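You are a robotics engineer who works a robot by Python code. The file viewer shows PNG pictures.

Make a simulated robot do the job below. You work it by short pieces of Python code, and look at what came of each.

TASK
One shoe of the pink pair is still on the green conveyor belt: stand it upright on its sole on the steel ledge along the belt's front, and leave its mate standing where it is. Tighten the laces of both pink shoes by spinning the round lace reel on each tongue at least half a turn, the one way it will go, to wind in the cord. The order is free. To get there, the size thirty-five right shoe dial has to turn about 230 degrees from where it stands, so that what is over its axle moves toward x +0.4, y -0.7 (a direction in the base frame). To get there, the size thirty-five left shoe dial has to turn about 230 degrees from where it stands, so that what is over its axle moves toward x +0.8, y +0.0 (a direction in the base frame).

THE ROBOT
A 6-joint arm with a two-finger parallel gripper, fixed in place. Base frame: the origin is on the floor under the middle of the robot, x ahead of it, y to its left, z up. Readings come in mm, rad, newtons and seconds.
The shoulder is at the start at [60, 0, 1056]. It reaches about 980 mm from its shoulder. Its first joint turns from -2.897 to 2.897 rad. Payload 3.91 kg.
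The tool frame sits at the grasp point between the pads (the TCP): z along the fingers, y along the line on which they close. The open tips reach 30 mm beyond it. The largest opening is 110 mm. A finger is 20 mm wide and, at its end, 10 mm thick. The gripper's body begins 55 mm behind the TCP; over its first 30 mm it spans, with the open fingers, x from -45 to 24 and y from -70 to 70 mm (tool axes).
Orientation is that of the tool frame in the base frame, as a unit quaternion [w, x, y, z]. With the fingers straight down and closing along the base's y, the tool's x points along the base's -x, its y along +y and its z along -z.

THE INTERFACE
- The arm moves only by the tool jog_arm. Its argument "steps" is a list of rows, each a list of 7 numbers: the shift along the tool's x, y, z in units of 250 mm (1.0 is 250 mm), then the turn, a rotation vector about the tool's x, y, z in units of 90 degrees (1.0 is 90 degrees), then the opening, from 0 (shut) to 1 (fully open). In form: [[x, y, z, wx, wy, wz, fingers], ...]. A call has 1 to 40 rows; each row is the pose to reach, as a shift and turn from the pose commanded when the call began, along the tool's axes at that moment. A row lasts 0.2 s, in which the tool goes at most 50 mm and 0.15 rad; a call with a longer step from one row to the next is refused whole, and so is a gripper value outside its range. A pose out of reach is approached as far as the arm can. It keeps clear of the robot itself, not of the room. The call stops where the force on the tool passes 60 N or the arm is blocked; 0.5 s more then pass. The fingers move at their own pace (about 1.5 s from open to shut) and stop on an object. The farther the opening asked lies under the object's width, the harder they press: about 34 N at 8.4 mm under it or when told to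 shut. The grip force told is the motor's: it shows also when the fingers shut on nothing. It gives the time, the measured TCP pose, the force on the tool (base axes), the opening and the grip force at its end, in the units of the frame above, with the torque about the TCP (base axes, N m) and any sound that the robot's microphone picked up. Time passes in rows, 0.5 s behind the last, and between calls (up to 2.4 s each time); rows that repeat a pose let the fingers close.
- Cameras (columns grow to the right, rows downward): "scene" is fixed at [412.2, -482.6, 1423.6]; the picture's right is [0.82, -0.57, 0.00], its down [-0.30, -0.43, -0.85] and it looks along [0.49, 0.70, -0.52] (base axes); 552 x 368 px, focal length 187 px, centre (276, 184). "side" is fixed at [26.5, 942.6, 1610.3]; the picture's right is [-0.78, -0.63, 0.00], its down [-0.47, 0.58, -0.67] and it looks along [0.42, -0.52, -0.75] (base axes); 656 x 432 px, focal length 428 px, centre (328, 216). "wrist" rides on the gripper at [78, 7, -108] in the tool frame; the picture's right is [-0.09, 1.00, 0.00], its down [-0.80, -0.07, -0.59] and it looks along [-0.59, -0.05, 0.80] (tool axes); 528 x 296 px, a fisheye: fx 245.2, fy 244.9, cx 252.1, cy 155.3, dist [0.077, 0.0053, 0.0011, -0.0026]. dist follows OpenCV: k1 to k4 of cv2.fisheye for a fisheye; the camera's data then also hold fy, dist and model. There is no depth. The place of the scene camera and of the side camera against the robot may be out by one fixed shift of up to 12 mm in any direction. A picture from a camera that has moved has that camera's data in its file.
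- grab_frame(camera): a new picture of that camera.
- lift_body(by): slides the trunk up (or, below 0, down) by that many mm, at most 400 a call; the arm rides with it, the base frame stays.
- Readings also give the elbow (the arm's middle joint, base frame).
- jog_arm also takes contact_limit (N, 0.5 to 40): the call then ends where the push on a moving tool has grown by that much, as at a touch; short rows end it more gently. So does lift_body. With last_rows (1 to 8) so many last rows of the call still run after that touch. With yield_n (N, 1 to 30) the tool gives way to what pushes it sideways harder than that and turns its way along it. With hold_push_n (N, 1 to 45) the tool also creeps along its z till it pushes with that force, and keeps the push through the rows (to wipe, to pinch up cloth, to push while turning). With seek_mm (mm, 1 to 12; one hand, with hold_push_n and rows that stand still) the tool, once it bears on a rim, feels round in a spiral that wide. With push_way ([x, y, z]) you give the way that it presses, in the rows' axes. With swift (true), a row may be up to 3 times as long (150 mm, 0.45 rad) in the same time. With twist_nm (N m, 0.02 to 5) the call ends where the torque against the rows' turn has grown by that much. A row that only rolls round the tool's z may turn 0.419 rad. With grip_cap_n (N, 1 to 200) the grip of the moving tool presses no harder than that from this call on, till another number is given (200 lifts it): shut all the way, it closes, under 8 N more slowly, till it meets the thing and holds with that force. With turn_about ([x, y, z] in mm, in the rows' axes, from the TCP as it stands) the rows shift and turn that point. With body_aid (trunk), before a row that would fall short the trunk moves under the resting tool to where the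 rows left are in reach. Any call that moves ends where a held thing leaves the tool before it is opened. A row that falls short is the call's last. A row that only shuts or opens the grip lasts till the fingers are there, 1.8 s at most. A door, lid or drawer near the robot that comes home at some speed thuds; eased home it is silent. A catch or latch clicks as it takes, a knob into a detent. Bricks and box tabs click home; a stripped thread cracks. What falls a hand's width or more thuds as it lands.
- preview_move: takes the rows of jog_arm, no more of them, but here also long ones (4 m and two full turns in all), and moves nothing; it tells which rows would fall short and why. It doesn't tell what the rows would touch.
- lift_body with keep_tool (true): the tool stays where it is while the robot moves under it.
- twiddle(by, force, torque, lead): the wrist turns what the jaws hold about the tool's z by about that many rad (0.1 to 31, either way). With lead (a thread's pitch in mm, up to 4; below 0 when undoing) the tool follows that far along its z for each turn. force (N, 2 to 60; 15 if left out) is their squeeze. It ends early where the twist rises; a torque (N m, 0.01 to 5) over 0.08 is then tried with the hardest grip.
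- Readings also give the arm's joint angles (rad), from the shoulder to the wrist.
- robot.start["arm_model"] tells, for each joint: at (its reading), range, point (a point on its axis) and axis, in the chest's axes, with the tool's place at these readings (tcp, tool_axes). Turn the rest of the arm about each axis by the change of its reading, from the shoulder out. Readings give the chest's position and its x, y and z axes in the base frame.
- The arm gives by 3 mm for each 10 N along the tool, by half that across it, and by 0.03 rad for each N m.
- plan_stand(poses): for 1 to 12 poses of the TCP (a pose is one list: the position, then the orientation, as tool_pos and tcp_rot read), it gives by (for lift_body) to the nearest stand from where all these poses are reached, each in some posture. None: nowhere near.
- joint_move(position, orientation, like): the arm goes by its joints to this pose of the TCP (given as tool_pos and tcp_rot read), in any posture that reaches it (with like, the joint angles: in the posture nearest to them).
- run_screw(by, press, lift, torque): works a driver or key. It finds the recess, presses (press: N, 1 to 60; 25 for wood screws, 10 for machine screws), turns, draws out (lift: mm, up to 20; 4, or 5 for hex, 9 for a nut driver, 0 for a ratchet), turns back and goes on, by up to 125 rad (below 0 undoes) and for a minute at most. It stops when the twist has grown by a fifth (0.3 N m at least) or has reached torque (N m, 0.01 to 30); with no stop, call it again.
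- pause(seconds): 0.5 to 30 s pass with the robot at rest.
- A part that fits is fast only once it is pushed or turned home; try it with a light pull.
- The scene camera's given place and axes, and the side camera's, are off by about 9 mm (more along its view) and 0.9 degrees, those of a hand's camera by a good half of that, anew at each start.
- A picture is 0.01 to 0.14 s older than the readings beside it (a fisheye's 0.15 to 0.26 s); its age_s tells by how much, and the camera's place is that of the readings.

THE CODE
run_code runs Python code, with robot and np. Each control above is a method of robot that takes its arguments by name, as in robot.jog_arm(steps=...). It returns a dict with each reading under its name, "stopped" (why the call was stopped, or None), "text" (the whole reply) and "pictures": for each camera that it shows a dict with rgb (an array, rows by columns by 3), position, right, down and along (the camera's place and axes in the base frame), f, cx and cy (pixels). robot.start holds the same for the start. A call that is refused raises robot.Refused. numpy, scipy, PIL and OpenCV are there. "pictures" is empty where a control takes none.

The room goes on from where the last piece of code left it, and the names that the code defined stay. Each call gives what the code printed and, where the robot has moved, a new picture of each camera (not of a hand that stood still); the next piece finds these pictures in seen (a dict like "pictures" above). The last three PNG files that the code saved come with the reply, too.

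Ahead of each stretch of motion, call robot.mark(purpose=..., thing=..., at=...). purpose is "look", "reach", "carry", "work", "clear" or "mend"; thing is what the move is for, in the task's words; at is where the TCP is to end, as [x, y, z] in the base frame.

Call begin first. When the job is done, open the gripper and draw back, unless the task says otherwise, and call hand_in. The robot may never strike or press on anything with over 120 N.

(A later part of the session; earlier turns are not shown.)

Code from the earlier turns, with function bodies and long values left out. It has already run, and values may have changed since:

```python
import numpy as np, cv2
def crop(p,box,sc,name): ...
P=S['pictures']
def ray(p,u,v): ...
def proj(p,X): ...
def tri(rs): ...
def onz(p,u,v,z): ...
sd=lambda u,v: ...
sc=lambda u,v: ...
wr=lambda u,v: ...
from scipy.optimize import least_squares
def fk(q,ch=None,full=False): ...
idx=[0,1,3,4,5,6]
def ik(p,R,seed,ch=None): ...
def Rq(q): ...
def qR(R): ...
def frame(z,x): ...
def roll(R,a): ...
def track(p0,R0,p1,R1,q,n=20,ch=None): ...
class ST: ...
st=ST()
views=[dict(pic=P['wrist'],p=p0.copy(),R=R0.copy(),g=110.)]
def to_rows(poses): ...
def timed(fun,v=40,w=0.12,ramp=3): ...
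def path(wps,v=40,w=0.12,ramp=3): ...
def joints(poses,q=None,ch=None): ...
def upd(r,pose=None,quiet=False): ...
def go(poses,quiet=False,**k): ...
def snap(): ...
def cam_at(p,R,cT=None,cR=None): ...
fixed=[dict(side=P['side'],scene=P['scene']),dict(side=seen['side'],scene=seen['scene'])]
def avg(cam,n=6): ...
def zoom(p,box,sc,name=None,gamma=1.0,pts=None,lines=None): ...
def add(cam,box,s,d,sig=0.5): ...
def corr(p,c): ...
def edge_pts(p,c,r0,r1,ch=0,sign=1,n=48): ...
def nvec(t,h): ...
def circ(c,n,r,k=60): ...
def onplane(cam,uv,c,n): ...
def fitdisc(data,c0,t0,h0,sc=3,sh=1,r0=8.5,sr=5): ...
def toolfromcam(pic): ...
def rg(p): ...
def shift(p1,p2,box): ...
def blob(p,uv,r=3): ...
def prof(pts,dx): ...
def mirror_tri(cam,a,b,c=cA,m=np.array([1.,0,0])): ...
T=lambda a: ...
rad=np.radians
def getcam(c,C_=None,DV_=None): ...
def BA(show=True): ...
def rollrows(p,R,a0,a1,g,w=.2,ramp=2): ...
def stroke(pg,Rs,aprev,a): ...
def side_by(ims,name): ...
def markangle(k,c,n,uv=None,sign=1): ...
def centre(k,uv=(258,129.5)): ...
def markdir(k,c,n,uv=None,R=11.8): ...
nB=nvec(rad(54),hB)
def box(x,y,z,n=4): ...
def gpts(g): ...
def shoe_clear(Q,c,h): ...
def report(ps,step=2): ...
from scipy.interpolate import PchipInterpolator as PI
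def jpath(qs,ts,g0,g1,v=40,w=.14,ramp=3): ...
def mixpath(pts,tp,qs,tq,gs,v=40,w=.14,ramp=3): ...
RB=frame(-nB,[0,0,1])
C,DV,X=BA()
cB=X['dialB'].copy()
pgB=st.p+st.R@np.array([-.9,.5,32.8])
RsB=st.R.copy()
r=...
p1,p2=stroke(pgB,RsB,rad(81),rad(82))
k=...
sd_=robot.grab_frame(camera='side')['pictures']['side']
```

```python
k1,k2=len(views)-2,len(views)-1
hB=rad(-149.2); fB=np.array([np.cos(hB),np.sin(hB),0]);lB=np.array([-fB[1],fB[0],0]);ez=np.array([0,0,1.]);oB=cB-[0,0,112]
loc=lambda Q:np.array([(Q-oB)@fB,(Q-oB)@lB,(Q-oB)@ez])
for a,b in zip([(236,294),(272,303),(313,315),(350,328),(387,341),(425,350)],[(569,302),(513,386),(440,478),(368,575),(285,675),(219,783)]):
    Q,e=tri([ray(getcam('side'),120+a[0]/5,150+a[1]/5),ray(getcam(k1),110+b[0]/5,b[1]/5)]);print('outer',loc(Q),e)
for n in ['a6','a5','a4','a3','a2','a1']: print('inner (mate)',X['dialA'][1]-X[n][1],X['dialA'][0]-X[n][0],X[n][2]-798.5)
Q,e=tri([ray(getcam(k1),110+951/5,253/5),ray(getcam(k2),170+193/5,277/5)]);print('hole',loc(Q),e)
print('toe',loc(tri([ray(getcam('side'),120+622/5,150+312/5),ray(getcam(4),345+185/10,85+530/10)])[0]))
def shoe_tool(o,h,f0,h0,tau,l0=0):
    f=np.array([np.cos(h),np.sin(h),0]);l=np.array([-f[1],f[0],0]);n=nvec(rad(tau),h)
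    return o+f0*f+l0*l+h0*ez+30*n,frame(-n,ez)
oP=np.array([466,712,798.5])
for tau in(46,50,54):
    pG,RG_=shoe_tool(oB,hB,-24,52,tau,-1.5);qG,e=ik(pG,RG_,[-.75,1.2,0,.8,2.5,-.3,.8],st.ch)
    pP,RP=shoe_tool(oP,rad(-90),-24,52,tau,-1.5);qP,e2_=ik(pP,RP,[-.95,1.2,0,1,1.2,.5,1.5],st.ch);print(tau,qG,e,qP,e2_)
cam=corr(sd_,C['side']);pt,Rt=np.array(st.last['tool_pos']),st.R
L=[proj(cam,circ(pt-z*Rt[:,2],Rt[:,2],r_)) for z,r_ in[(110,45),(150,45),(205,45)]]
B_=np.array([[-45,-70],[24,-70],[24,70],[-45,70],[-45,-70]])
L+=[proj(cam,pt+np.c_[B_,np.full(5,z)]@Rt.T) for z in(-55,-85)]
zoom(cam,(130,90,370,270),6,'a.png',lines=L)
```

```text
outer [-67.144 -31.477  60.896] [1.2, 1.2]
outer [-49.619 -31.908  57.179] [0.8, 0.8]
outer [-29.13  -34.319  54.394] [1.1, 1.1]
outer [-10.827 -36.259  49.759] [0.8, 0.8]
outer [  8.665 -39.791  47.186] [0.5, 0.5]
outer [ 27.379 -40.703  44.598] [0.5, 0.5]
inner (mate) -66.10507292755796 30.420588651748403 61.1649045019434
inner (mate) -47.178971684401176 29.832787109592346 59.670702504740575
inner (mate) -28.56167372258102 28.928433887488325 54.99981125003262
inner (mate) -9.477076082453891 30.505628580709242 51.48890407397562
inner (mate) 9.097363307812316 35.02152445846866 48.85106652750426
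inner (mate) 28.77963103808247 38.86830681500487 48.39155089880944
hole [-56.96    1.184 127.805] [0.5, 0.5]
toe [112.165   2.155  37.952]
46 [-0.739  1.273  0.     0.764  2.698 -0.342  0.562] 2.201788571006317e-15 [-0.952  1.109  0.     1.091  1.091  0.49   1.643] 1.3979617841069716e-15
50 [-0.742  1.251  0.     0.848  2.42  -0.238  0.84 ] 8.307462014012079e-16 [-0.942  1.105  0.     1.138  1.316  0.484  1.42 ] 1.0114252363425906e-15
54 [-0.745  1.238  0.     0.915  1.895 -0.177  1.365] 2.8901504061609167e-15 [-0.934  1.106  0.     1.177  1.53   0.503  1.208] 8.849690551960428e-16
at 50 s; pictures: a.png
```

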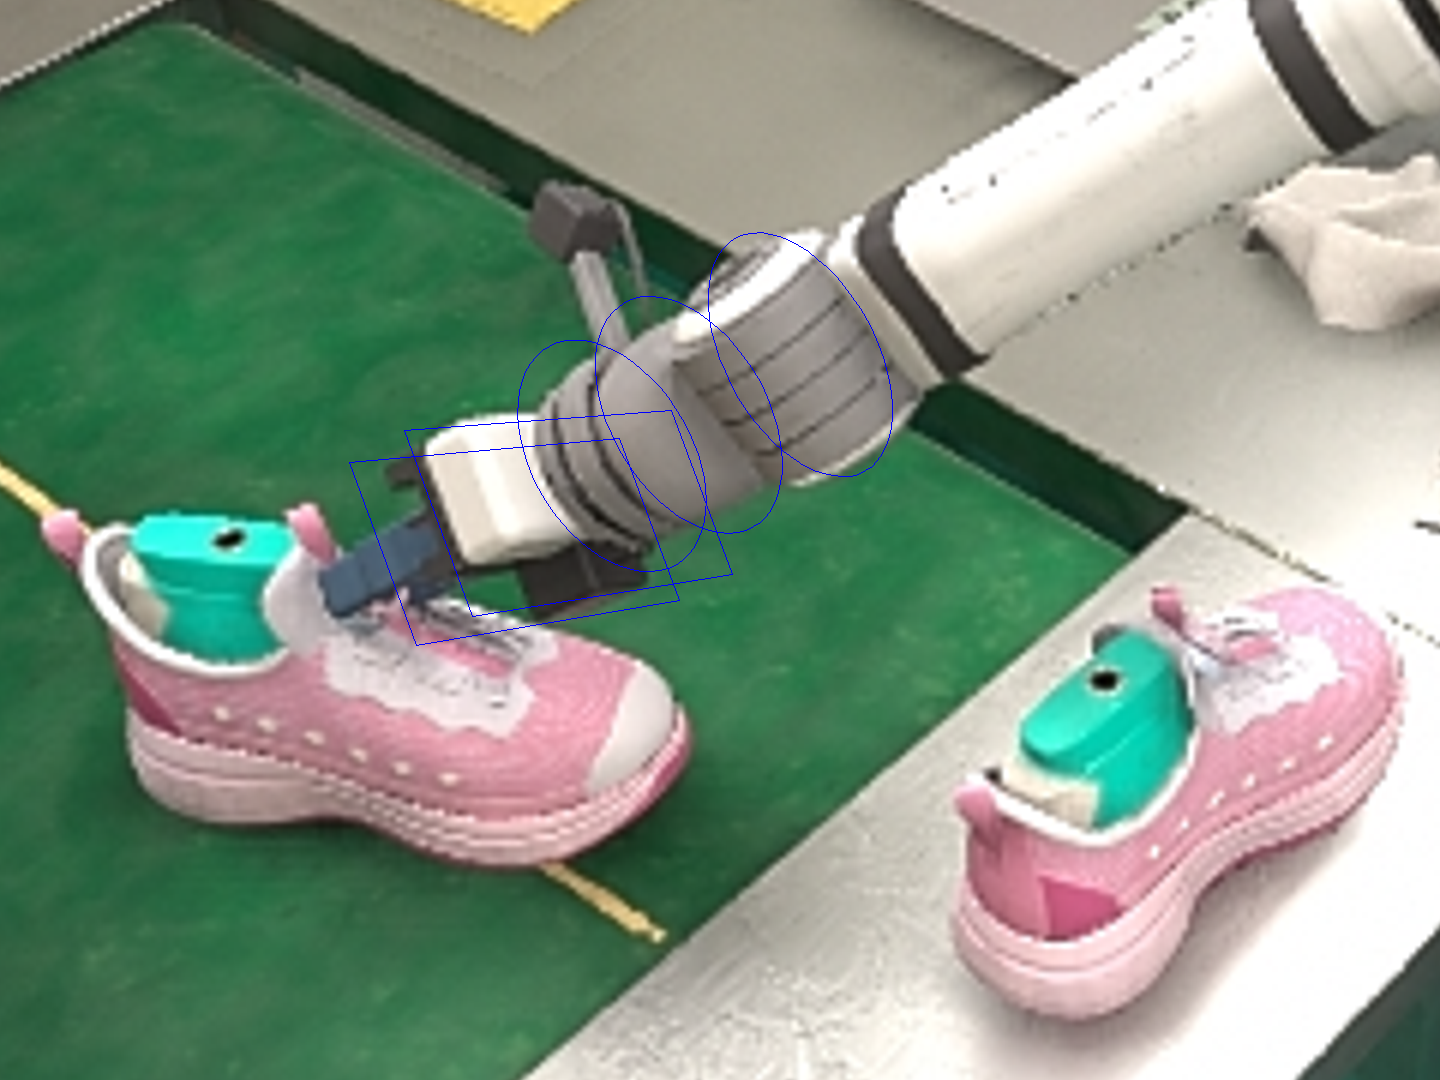

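```python
GR=(-26,53,48,-2.5)
pG,RG_=shoe_tool(oB,hB,*GR)
pM,RM=shoe_tool(oB,hB,-4,98,53,-1)
g0=st.g; st.g=38
ps=path([(pgB+2*nB,roll(RB,rad(14)),58),(pM,RM,92),(pG,RG_,92)],v=8,w=.14,ramp=2)
J=joints(ps)
for (p_,R_,g_),j in zip(ps,J): print(np.round(loc(p_+30*R_[:,2])),round(g_),np.round(j[:6],2))
t=robot.preview_move(steps=to_rows(ps))['text'];print(t)
if t.startswith('every row'):
    robot.mark(purpose='reach',thing='pink shoe on the belt',at=[float(v) for v in pG])
    r=go([(st.p,st.R,38)]+ps,contact_limit=6)
    p=snap();k=len(views)-1;cam=getcam(k);uv=proj(cam,cB)[0];print(uv)
    zoom(cam,(100,0,420,215),4.5,'a.png',pts=[uv])
    sd_=robot.grab_frame(camera='side')['pictures']['side'];zoom(sd_,(130,110,310,260),6,'b.png')
```

```text
[ -3.  -1. 111.] 41 [-0.75  1.08  1.08  1.88 -0.18  2.03]
[ -3.  -1. 112.] 47 [-0.75  1.08  1.08  1.87 -0.18  1.91]
[ -2.  -1. 112.] 52 [-0.75  1.08  1.08  1.86 -0.18  1.78]
[ -2.  -1. 112.] 58 [-0.75  1.08  1.08  1.86 -0.18  1.64]
[ -3.  -1. 106.] 76 [-0.75  1.09  1.07  1.92 -0.18  1.46]
[-4. -1. 99.] 91 [-0.75  1.1   1.06  1.95 -0.18  1.33]
[-6. -1. 91.] 92 [-0.75  1.12  1.03  2.07 -0.19  1.2 ]
[-8. -1. 83.] 92 [-0.75  1.14  1.    2.19 -0.2   1.08]
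[-12.  -1.  76.] 92 [-0.75  1.17  0.96  2.3  -0.22  0.96]
[-15.  -2.  69.] 92 [-0.74  1.19  0.92  2.4  -0.23  0.86]
[-20.  -2.  63.] 92 [-0.74  1.22  0.87  2.49 -0.26  0.77]
[-24.  -2.  56.] 92 [-0.74  1.25  0.82  2.57 -0.28  0.7 ]
[-26.  -3.  53.] 92 [-0.74  1.27  0.79  2.6  -0.3   0.66]
every row is in reach
time_s: 54.2
tool_pos: [734.9, 576.2, 860.8]
tcp_rot: [-0.11, 0.881, 0.242, 0.392]
wrist_force: [-0.5, -0.1, -0.7]
moment: [-0.01, 0.01, 0.0]
grip_width: 90.6
grip_force: 0.0
joint angles: [-0.74, 1.269, 0.0, 0.789, 2.608, -0.291, 0.653]
elbow: [350.1, 266.6, 1141.5]
joints allow a turn about the tool's z of: [2.269, -3.665]
trunk travel left (down, up): [-481.0, 129.0]
chest position: [0.4, 0.1, 1056.3]
chest axes: [[1.0, 0.0, -0.0002], [0.0, 1.0, -0.0001], [0.0002, 0.0001, 1.0]]
[260.8   144.849]
at 54 s; pictures: scene, wrist, side, a.png, b.png
```

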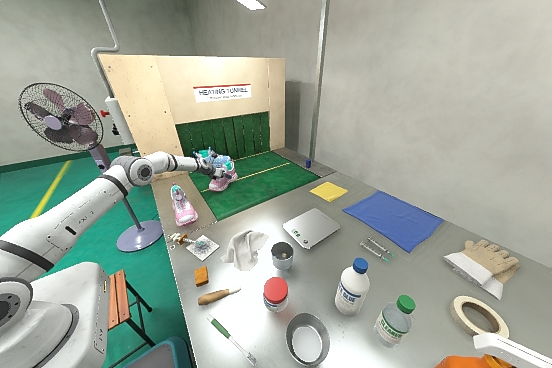

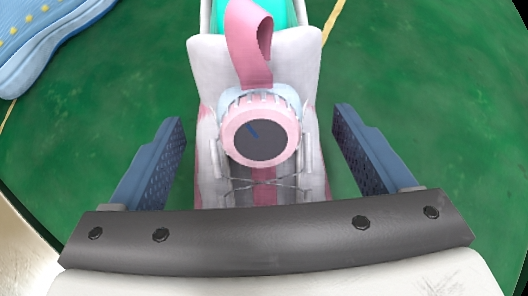

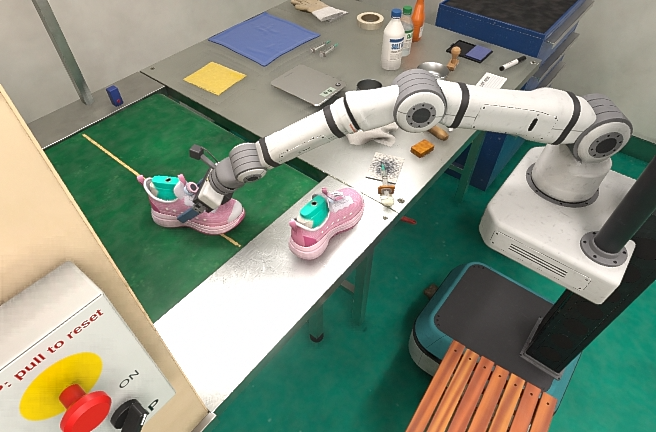

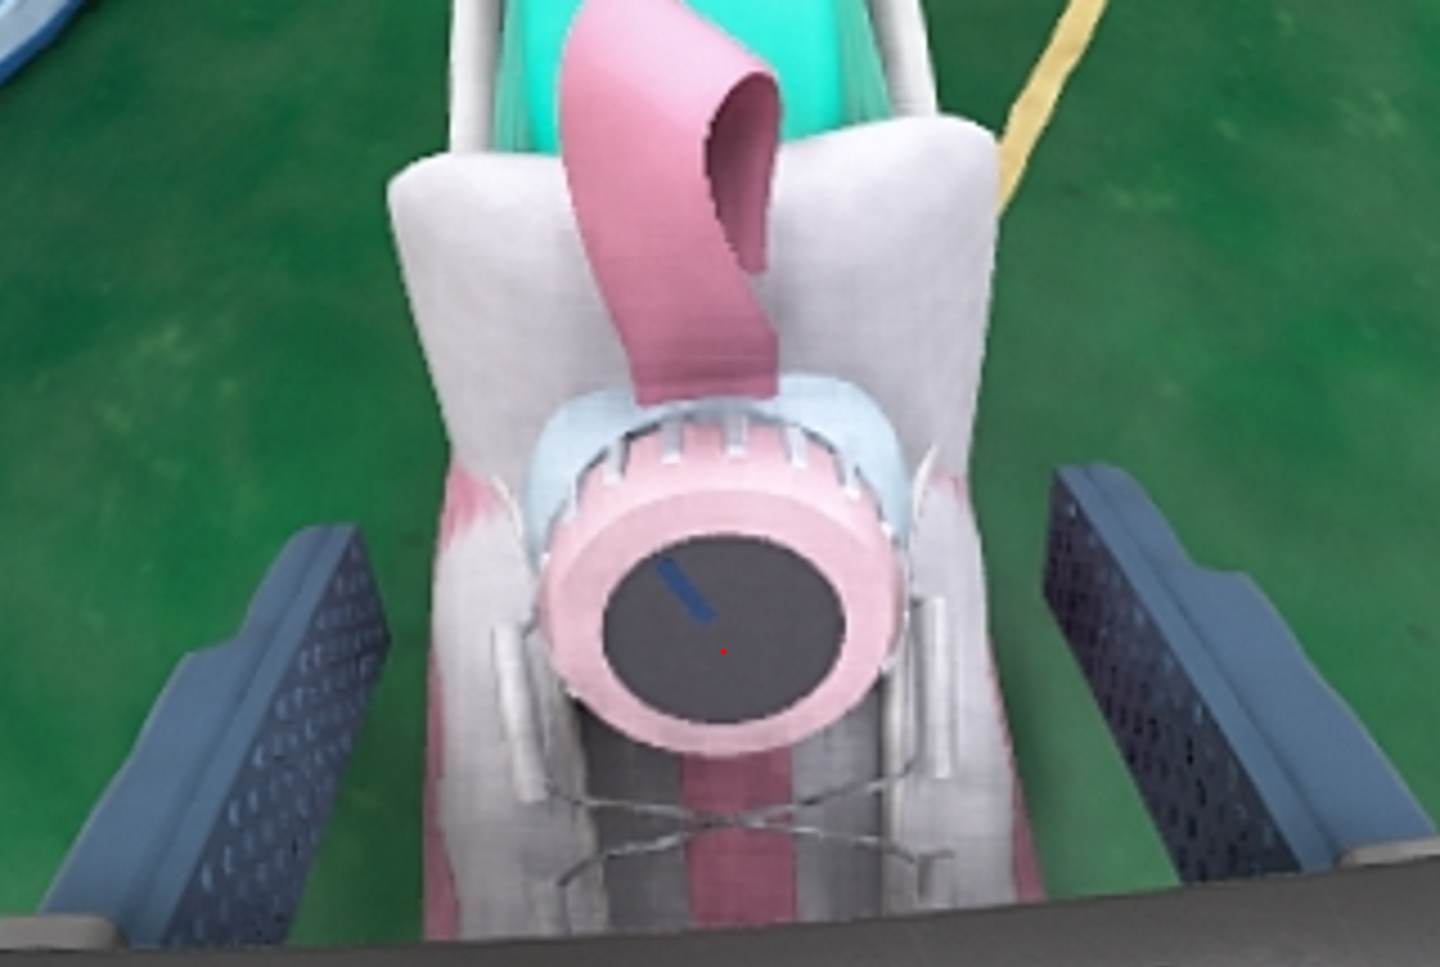

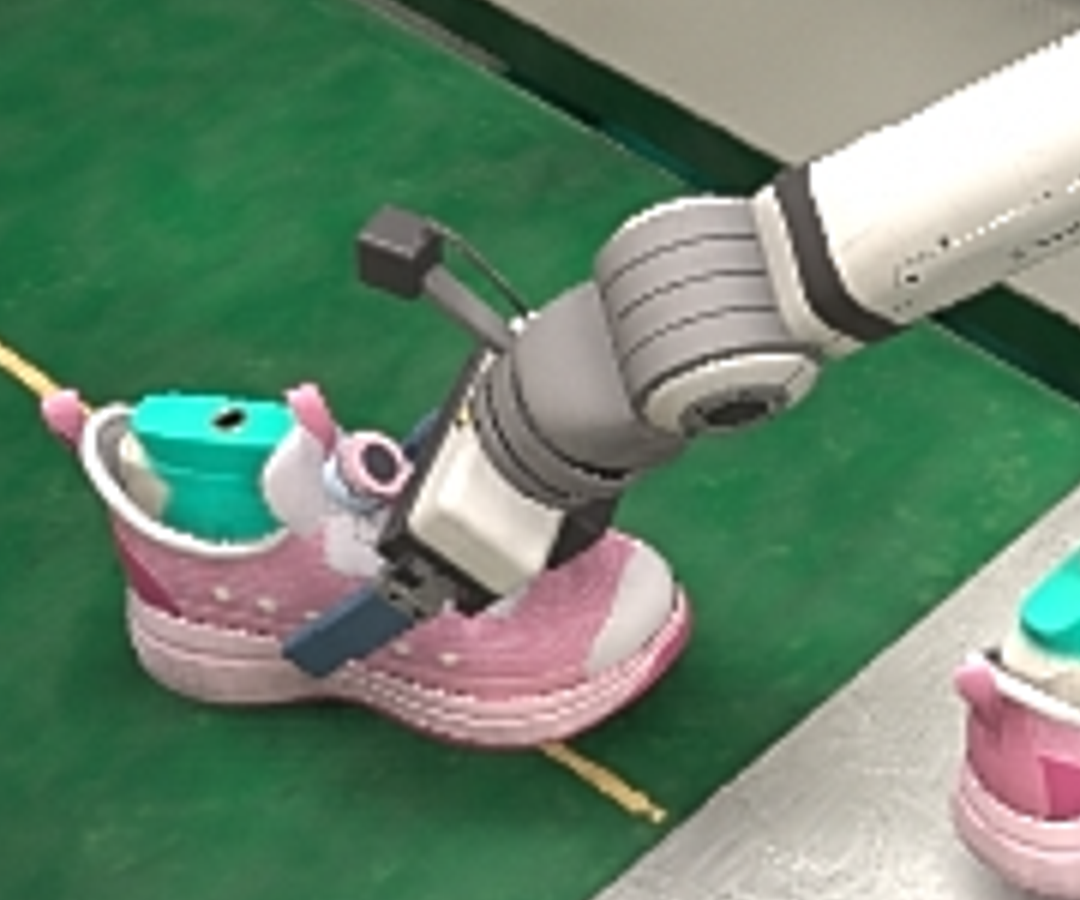

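```python
k=len(views)-1;el=cv2.fitEllipse(edge_pts(views[k]['pic'],(261,140),17,31).astype(np.float32));print(el,markdir(k,cB,nB,el[0],R=19))
for uv in[(168,85),(155,140),(142,190),(120,202)]: print('blue',onz(getcam(k2),*uv,795))
r=go([(pG,RG_,0)],grip_cap_n=200,quiet=True);print(r['stopped'],r['wrist_force'],r['grip_width'],r['grip_force'])
p1=snap()
pP,RP=shoe_tool(oP,rad(-90),*GR)
if 55<r['grip_width']<80:
    robot.mark(purpose='carry',thing='pink shoe from the belt',at=[float(v) for v in pP])
    r=go(path([(pG+25*ez+8*fB,RG_,0)],v=10,ramp=2))
p2=snap();side_by([zoom(q,(150,0,370,215),3.5) for q in(p1,p2)],'a.png')
sd_=robot.grab_frame(camera='side')['pictures']['side'];zoom(sd_,(130,110,310,260),6,'b.png')
```

```text
((260.7162170410156, 139.93211364746094), (42.387577056884766, 54.24632263183594), 86.83615112304688) (np.float64(333.3), np.float64(327.0))
blue [865.565 823.567 795.   ]
blue [775.303 850.921 795.   ]
blue [691.559 888.241 795.   ]
blue [664.967 978.991 795.   ]
None [1.3, 2.7, 0.2] 70.7 33.7
time_s: 57.4
tool_pos: [729.3, 570.6, 887.0]
tcp_rot: [-0.11, 0.881, 0.244, 0.39]
wrist_force: [-0.5, -0.7, -6.4]
moment: [-0.07, 0.13, 0.0]
grip_width: 70.7
grip_force: 33.2
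joint angles: [-0.742, 1.196, 0.0, 0.869, 2.606, -0.29, 0.656]
elbow: [344.0, 257.2, 1168.7]
joints allow a turn about the tool's z of: [2.269, -3.665]
trunk travel left (down, up): [-481.0, 129.0]
chest position: [1.0, 0.6, 1056.3]
chest axes: [[1.0, 0.0, -0.0008], [0.0, 1.0, -0.0006], [0.0008, 0.0006, 1.0]]
at 57 s; pictures: scene, wrist, side, a.png, b.png
```

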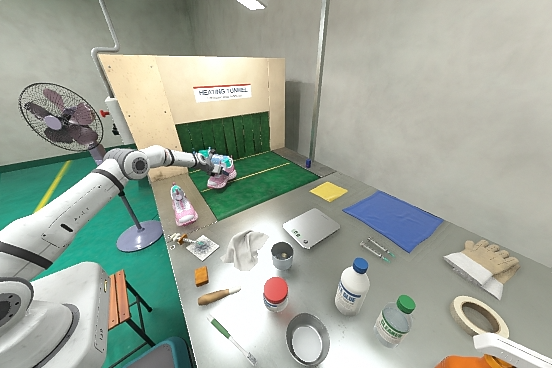

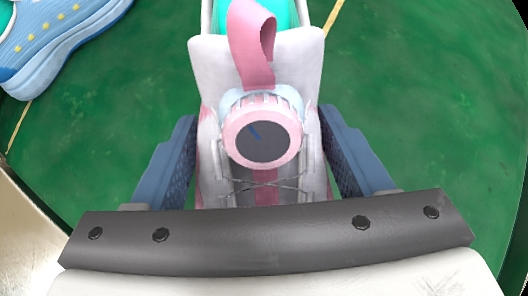

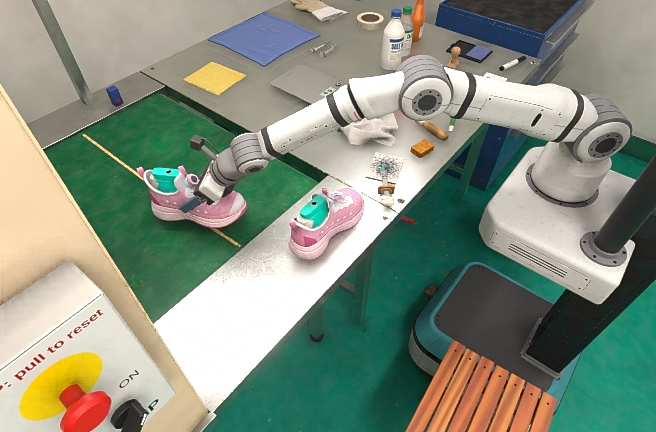

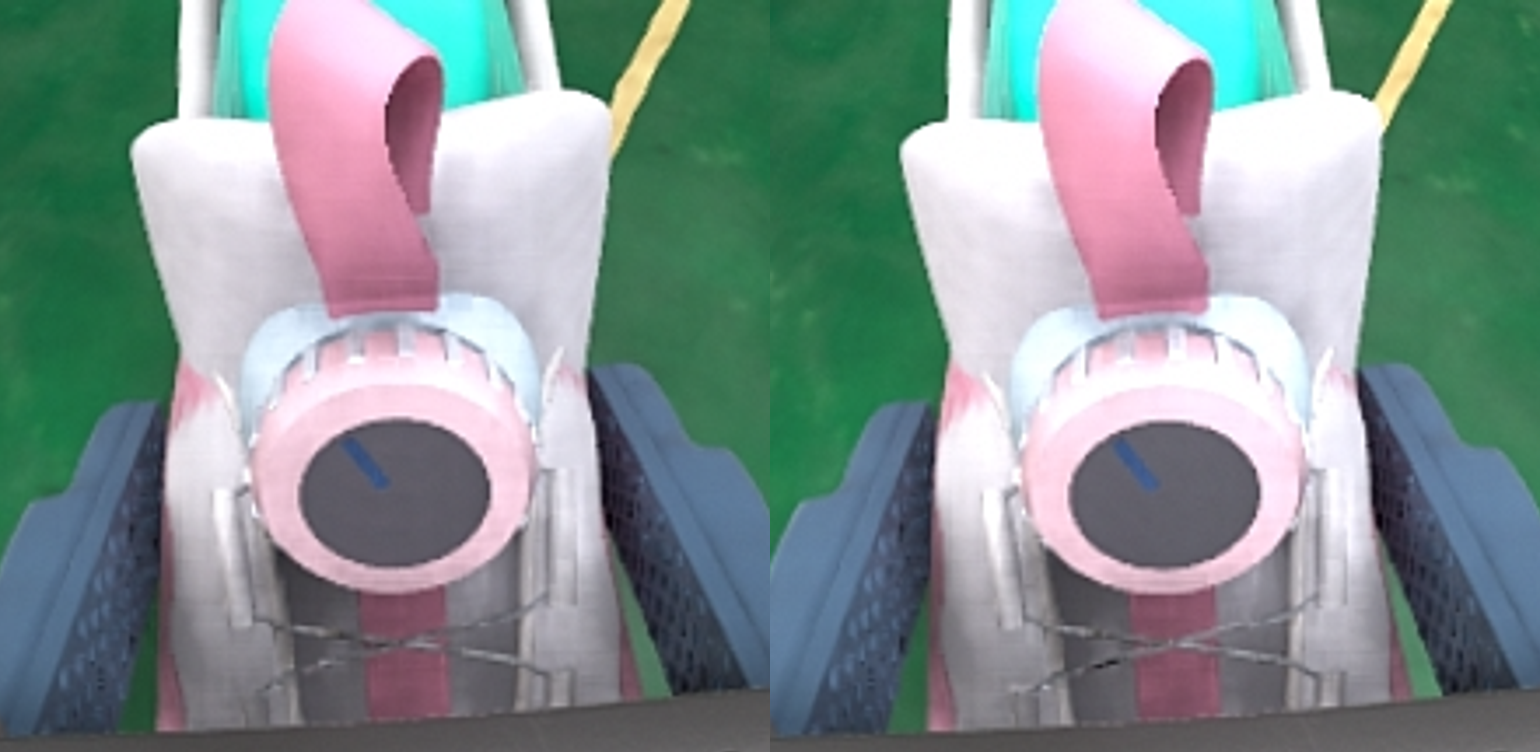

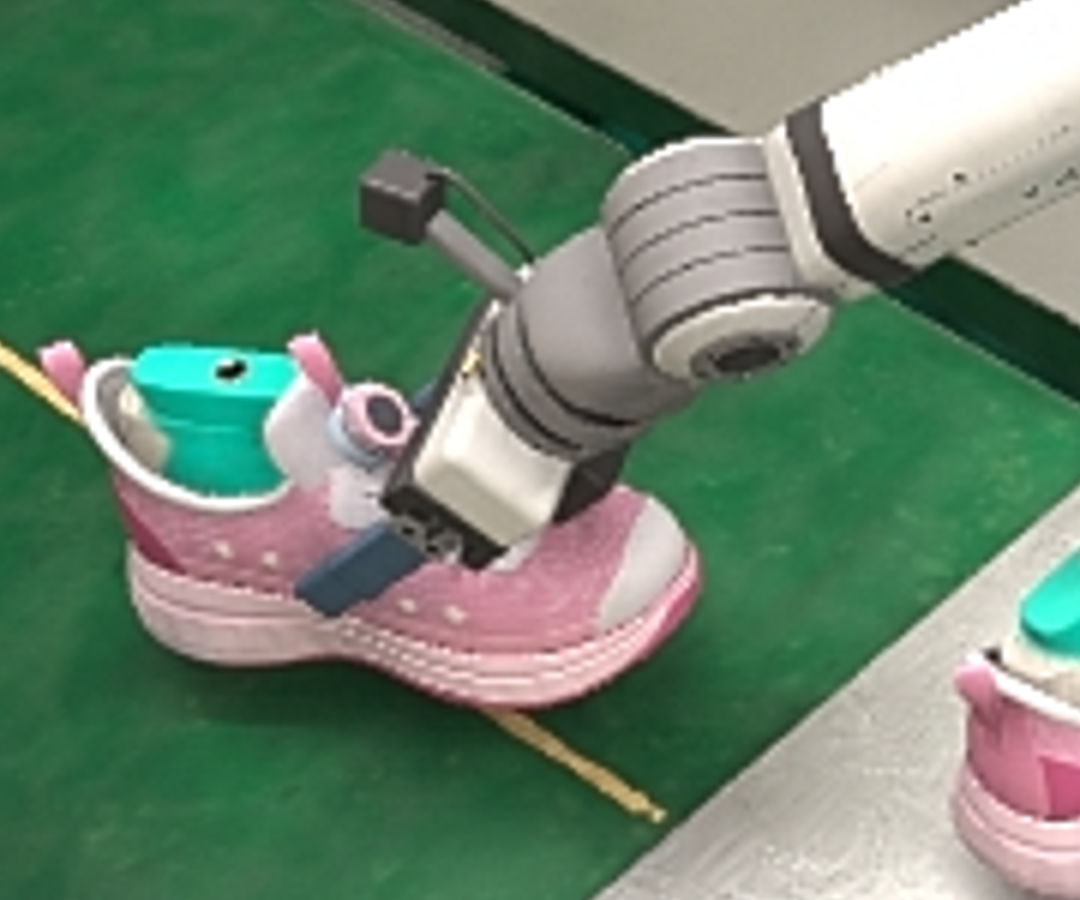

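```python
kH=len(views)-1
sh=np.array([(-128,0,0),(-118,28,0),(-118,-28,0),(-90,40,0),(-90,-40,0),(40,48,0),(40,-48,0),(85,40,8),(85,-40,8),(116,0,20),(-135,0,125),(-24,0,148)],float)
shT=(oB+sh@np.array([fB,lB,ez])-pG)@RG_
qn,_=ik(st.p,st.R,st.q,st.ch)
pA_=pP+18*ez
qE,e=ik(pA_,RP,[-.95,1.2,0,1,1.2,.5,1.5],st.ch);print(qn,qE,e)
s=.36;qS=qn*(1-s)+qE*s; qS[5]=0; qS[4]=1.75
def fS(x):
    q=qS.copy();q[1],q[3],q[6]=x;p_,R_=fk(q,st.ch); return [p_[2]-925,np.hypot(p_[0]-60,p_[1])-862,R_[2,1]*200]
qS[[1,3,6]]=least_squares(fS,qS[[1,3,6]]).x;print(qS)
q2_=qS*.3+qE*.7;p_,R_=fk(q2_,st.ch);p_[2]=912;q2_,_=ik(p_,R_,q2_,st.ch)
ps=jpath([qn,qS,q2_,qE],[0,s,.8,1],0,0,v=22,w=.08)
J=joints(ps)
Atop=np.r_[box((430,495),(415,520),(880,900),5),box((445,480),(420,490),(925,926),5),[[462,417,948],[461,523,926]]]
for (p_,R_,g_),j in zip(ps,J):
    Q=p_+shT@R_.T;q=np.zeros(7);q[idx]=j[:6];pts=fk(q,st.ch,True)[2]
    ax=np.r_[np.linspace(p_-100*R_[:,2],pts[5],8),np.linspace(pts[5],pts[4],10)]
    up=R_@RG_.T@ez
    print(np.round(p_),np.round(j[:6],2),'low',int(Q[:,2].min()),'ymax',int(Q[:,1].max()),'tilt',round(np.degrees(np.arccos(min(1,up[2]))),1),'shoe-A',int(shoe_clear(Q,X['dialA'],-np.pi/2)),'arm-A',int(np.linalg.norm(ax[:,None]-Atop,axis=2).min()-50))
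print(robot.preview_move(steps=to_rows(ps))['text'])
```

```text
[-0.744  1.194  0.     0.875  2.576 -0.288  0.685] [-0.95   1.076  0.     1.121  1.161  0.491  1.583] 1.758279617528439e-15
[-0.818  1.055  0.     1.121  1.75   0.     1.392]
[725. 574. 893.] [-0.75  1.18  0.91  2.49 -0.26  0.77] low 818 ymax 655 tilt 1.3 shoe-A 121 arm-A 94
[716. 580. 903.] [-0.76  1.14  0.96  2.33 -0.22  0.92] low 826 ymax 664 tilt 3.3 shoe-A 115 arm-A 94
[700. 591. 913.] [-0.78  1.11  1.03  2.14 -0.16  1.09] low 835 ymax 680 tilt 5.2 shoe-A 103 arm-A 89
[682. 602. 919.] [-0.79  1.08  1.08  1.98 -0.1   1.23] low 841 ymax 698 tilt 6.3 shoe-A 91 arm-A 83
[665. 615. 923.] [-0.81  1.06  1.11  1.85 -0.05  1.33] low 844 ymax 716 tilt 6.9 shoe-A 80 arm-A 79
[650. 629. 925.] [-0.82  1.05  1.12  1.75  0.    1.39] low 846 ymax 735 tilt 7.3 shoe-A 73 arm-A 76
[635. 643. 926.] [-0.83  1.05  1.12 -4.61  0.05  7.71] low 847 ymax 754 tilt 7.7 shoe-A 68 arm-A 74
[618. 657. 925.] [-0.84  1.06  1.12 -4.68  0.1   7.74] low 846 ymax 772 tilt 7.7 shoe-A 64 arm-A 72
[600. 669. 924.] [-0.86  1.06  1.12 -4.75  0.15  7.76] low 845 ymax 787 tilt 7.5 shoe-A 60 arm-A 69
[582. 680. 922.] [-0.87  1.06  1.12 -4.8   0.2   7.78] low 843 ymax 800 tilt 7.0 shoe-A 59 arm-A 65
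[563. 690. 919.] [-0.88  1.06  1.12 -4.86  0.25  7.8 ] low 841 ymax 811 tilt 6.4 shoe-A 59 arm-A 61
[543. 698. 916.] [-0.9   1.06  1.12 -4.91  0.3   7.82] low 838 ymax 822 tilt 5.5 shoe-A 60 arm-A 59
[523. 705. 912.] [-0.91  1.06  1.12 -4.97  0.35  7.83] low 834 ymax 830 tilt 4.5 shoe-A 63 arm-A 57
[503. 710. 906.] [-0.92  1.06  1.12 -5.02  0.39  7.85] low 830 ymax 836 tilt 3.2 shoe-A 66 arm-A 55
[483. 714. 898.] [-0.94  1.07  1.12 -5.07  0.44  7.86] low 823 ymax 843 tilt 1.7 shoe-A 67 arm-A 53
[470. 715. 892.] [-0.95  1.07  1.12 -5.11  0.47  7.86] low 818 ymax 845 tilt 0.6 shoe-A 68 arm-A 52
[464. 716. 890.] [-0.95  1.08  1.12 -5.12  0.49  7.87] low 816 ymax 847 tilt 0.0 shoe-A 68 arm-A 52
every row is in reach
at 57 s; pictures: scene, wrist, side
```

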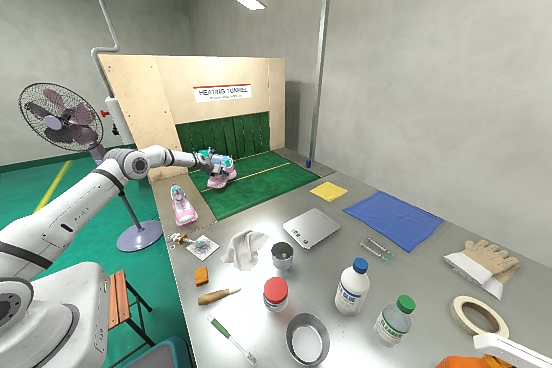

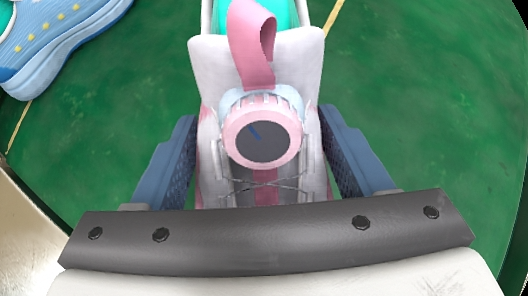

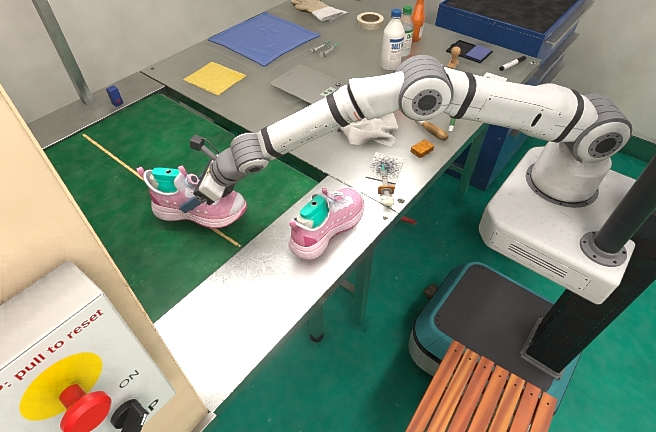

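```python
oP=np.array([468,705,798.5]);pP,RP=shoe_tool(oP,rad(-90),*GR)
qE,e=ik(pP+16*ez,RP,qE,st.ch)
q2_=qS*.3+qE*.7;p_,R_=fk(q2_,st.ch);p_[2]=912;q2_,_=ik(p_,R_,q2_,st.ch)
cp=PI([0,s,.8,1],np.array([qn,qS,q2_,qE]))
best=None
for v in(20,21,22,23,24,25,26):
    for w_ in(.07,.08,.09):
        Z=timed(lambda u:fk(cp(u),st.ch)+(cp(u)[5],),v,w_,3);m=min(abs(z[2]) for z in Z)
        if best is None or m>best[0]: best=(m,Z)
ps=[(a,b,0) for a,b,_ in best[1]];print(best[0],len(ps))
t=robot.preview_move(steps=to_rows(ps))['text'];print(t)
if t.startswith('every row'):
    robot.mark(purpose='carry',thing='pink shoe from the belt',at=[float(v) for v in pP])
    r=go(ps)
    p2=snap();side_by([zoom(q,(150,0,370,215),3.5) for q in(views[kH]['pic'],p2)],'a.png')
    sd_=robot.grab_frame(camera='side')['pictures']['side'];zoom(sd_,(100,160,400,432),4,'b.png')
```

```text
0.020515854817784118 15
every row is in reach
time_s: 61.2
tool_pos: [465.7, 706.9, 887.4]
tcp_rot: [-0.288, 0.646, 0.645, 0.287]
wrist_force: [0.4, 0.4, -7.3]
moment: [-0.1, 0.0, 0.02]
grip_width: 70.7
grip_force: 34.1
joint angles: [-0.939, 1.065, 0.0, 1.147, 1.187, 0.494, 1.545]
elbow: [279.4, 297.9, 1217.2]
joints allow a turn about the tool's z of: [1.396, -4.538]
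trunk travel left (down, up): [-481.0, 129.0]
chest position: [0.7, 0.7, 1056.3]
chest axes: [[1.0, 0.0, -0.0005], [0.0, 1.0, -0.0007], [0.0005, 0.0007, 1.0]]
at 61 s; pictures: scene, wrist, side, a.png, b.png
```

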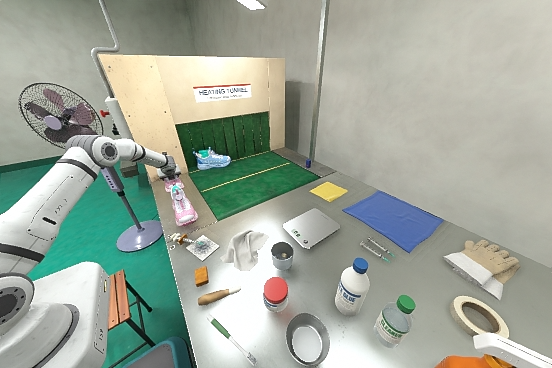

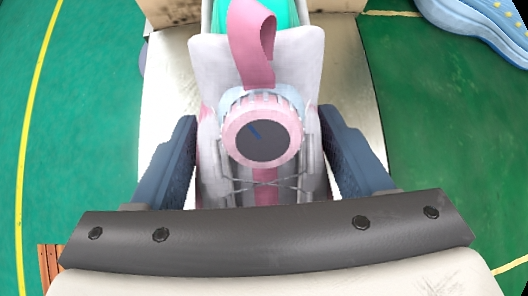

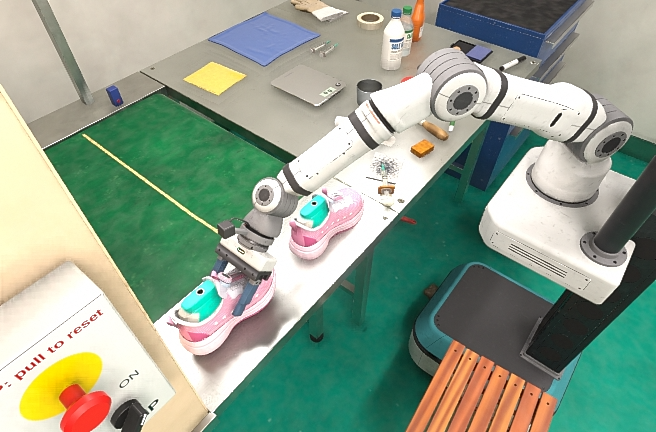

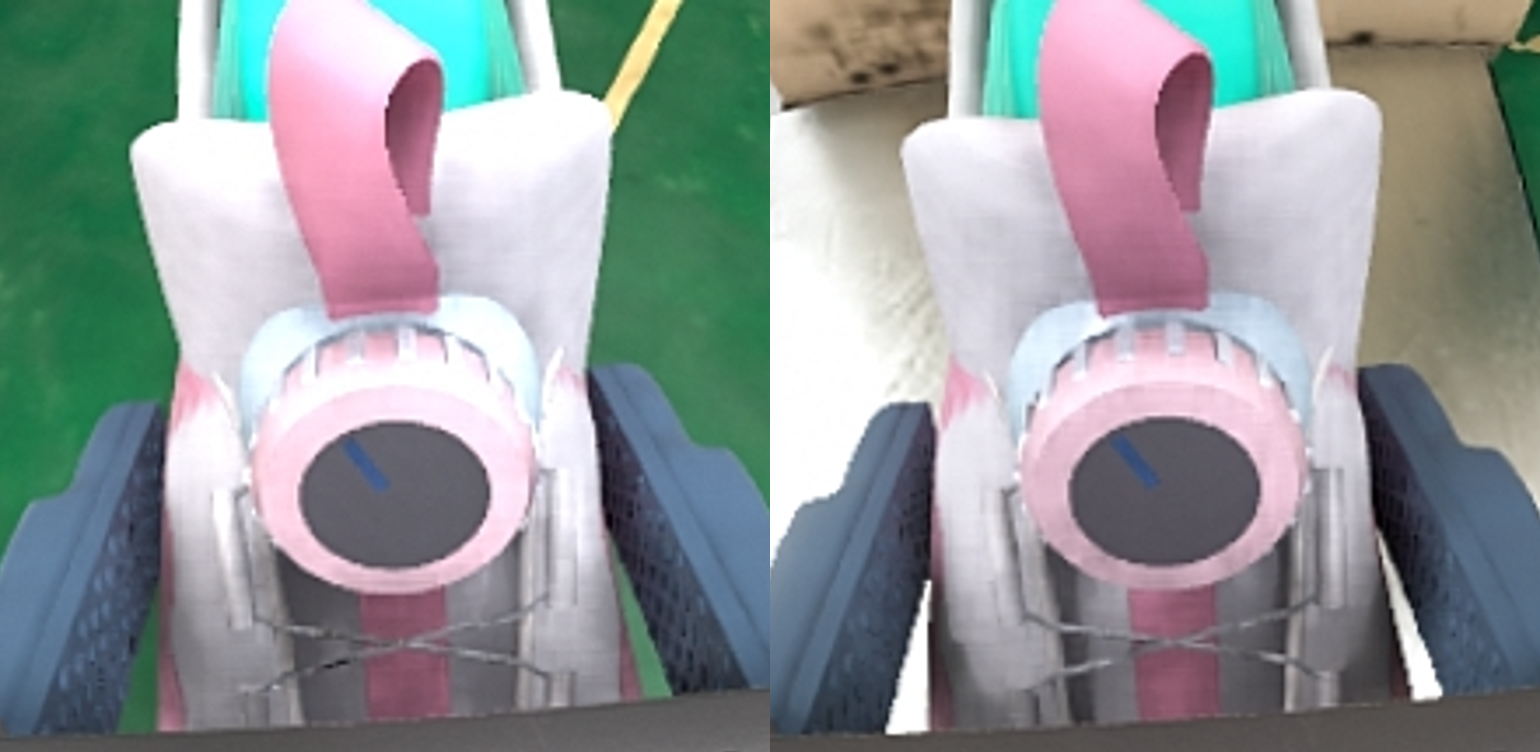

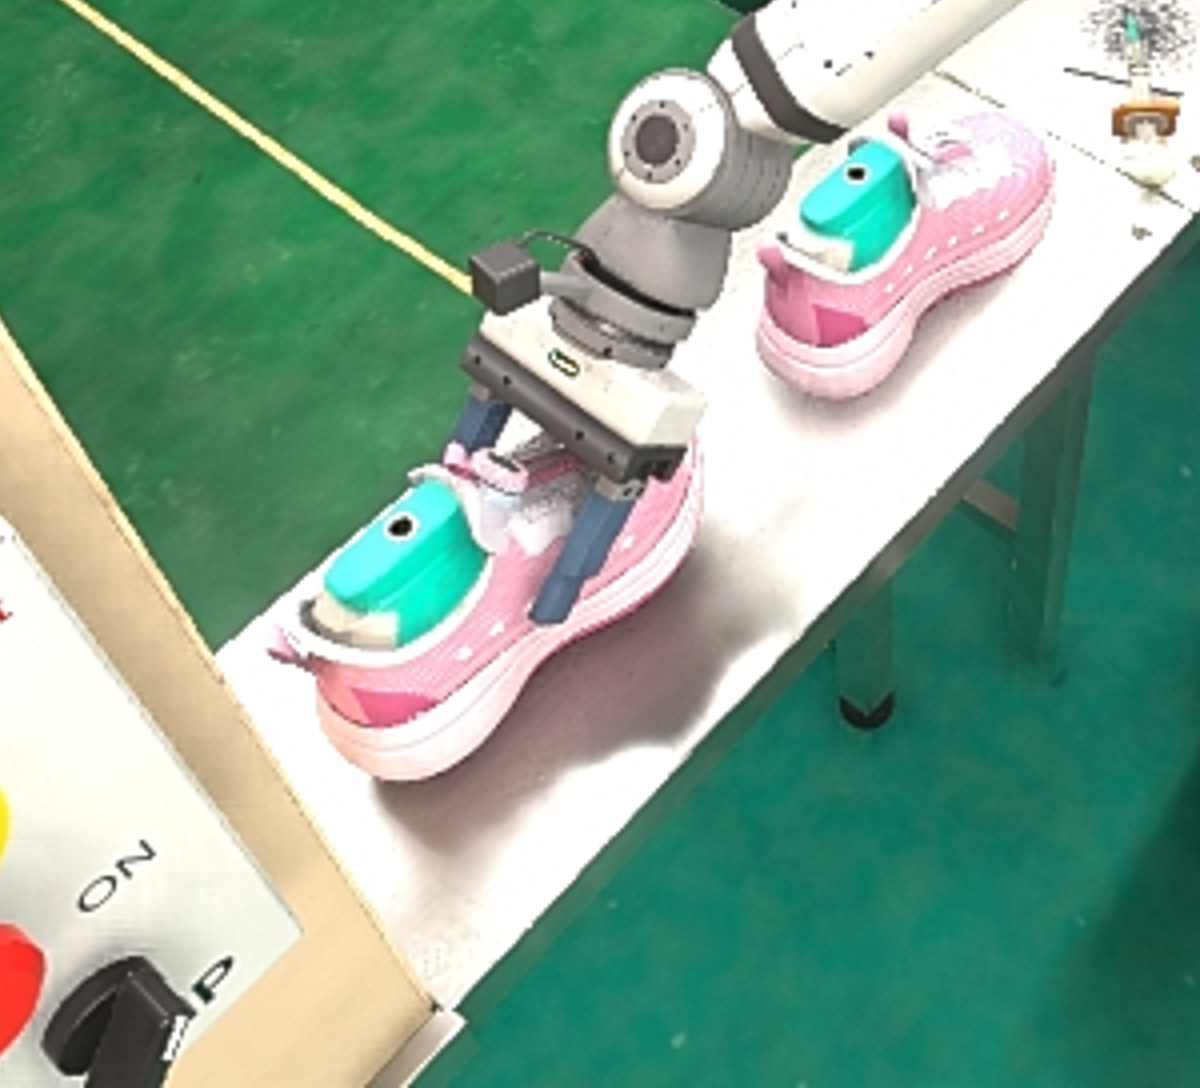

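```python
pb=st.p.copy()
r=go([(pb-d*ez,RP,0) for d in np.cumsum([3,4,3.5,2.5,2,1.5,1.5,1.2,1.2])],contact_limit=6)
p2=snap();side_by([zoom(q,(150,0,370,215),3.5) for q in(views[kH]['pic'],p2)],'a.png')
```

```text
time_s: 63.3
tool_pos: [466.3, 707.0, 868.8]
tcp_rot: [-0.29, 0.646, 0.644, 0.289]
wrist_force: [0.4, -0.4, -3.8]
moment: [0.09, 0.0, 0.0]
grip_width: 70.7
grip_force: 34.1
joint angles: [-0.939, 1.098, 0.0, 1.138, 1.239, 0.485, 1.491]
elbow: [282.8, 301.8, 1205.1]
joints allow a turn about the tool's z of: [1.396, -4.538]
trunk travel left (down, up): [-481.0, 129.0]
chest position: [0.6, 0.3, 1056.4]
chest axes: [[1.0, 0.0, -0.0004], [0.0, 1.0, -0.0003], [0.0004, 0.0003, 1.0]]
at 63 s; pictures: scene, wrist, side, a.png
```

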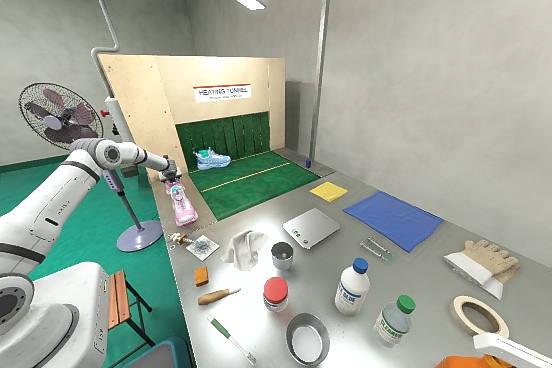

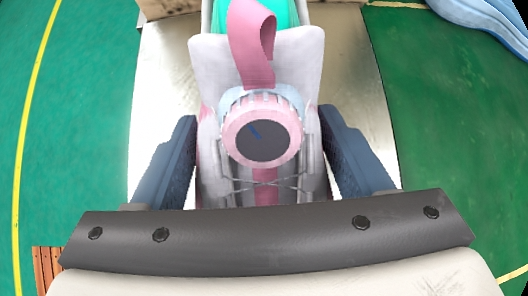

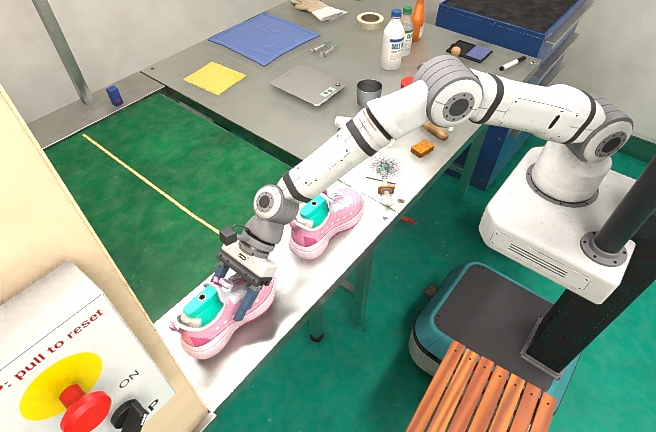

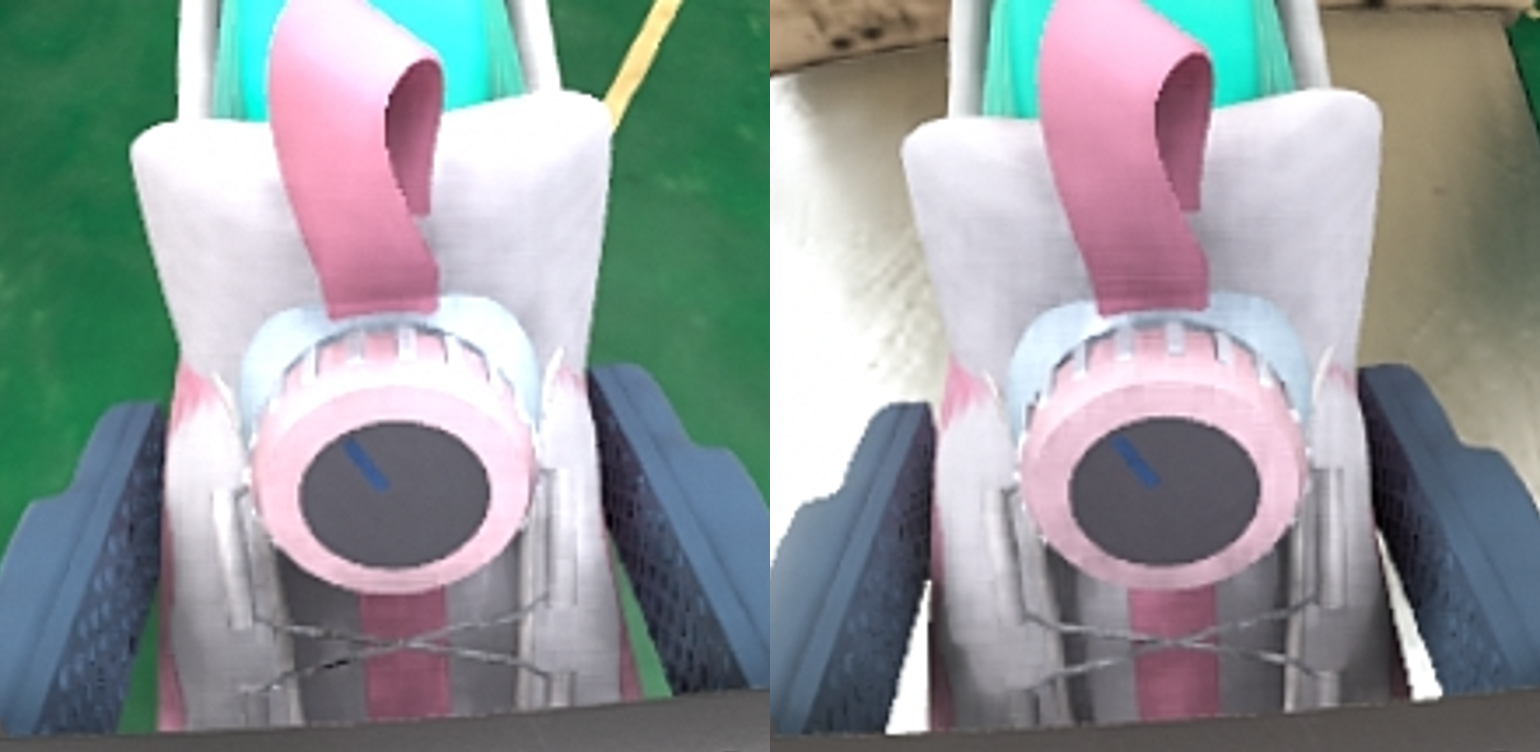

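```python
r=go([(st.p-1.5*ez,RP,0)],contact_limit=8,quiet=True);print(r['stopped'],r['wrist_force'],r['moment'],r['tool_pos'])
if r['wrist_force'][2]>-2.5:
    nP=-RP[:,2]; pb=st.p.copy(); pe=pb+110*nP+120*ez+[-30,0,0]
    robot.mark(purpose='clear',thing='pink shoe set on the ledge',at=[float(v) for v in pe])
    st.g=94
    ps=path([(pb+50*nP+45*ez,RP,104),(pe,RP,110)],v=30,ramp=3)
    print(joints(ps)[-1],robot.preview_move(steps=to_rows(ps))['text'])
    r=go([(pb,st.R,94)]+ps)
    p=snap();zoom(p,(130,0,400,170),5,'a.png')
    sd_=robot.grab_frame(camera='side')['pictures']['side'];zoom(sd_,(100,160,400,432),4,'b.png')
    sc_=robot.grab_frame(camera='scene')['pictures']['scene'];side_by([zoom(q,(140,130,260,250),6) for q in(P['scene'],sc_)],'c.png')
```

```text
None [1.4, 2.7, 1.0] [-0.09, 0.17, 0.1] [466.3, 707.0, 868.7]
[  -0.902    0.638    1.476    1.038    0.564    1.694    0.     435.5
  626.96  1059.278] every row is in reach
time_s: 68.3
tool_pos: [435.2, 626.2, 1058.3]
tcp_rot: [-0.291, 0.645, 0.647, 0.286]
wrist_force: [-0.1, -0.3, 0.7]
moment: [-0.03, 0.01, 0.01]
grip_width: 108.8
grip_force: 0.0
joint angles: [-0.899, 0.639, 0.0, 1.475, 1.042, 0.574, 1.689]
elbow: [226.8, 212.2, 1355.5]
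joints allow a turn about the tool's z of: [1.222, -4.712]
trunk travel left (down, up): [-481.0, 129.0]
chest position: [0.3, 0.1, 1056.3]
chest axes: [[1.0, 0.0, -0.0001], [0.0, 1.0, -0.0001], [0.0001, 0.0001, 1.0]]
at 68 s; pictures: scene, wrist, side, a.png, b.png, c.png
```

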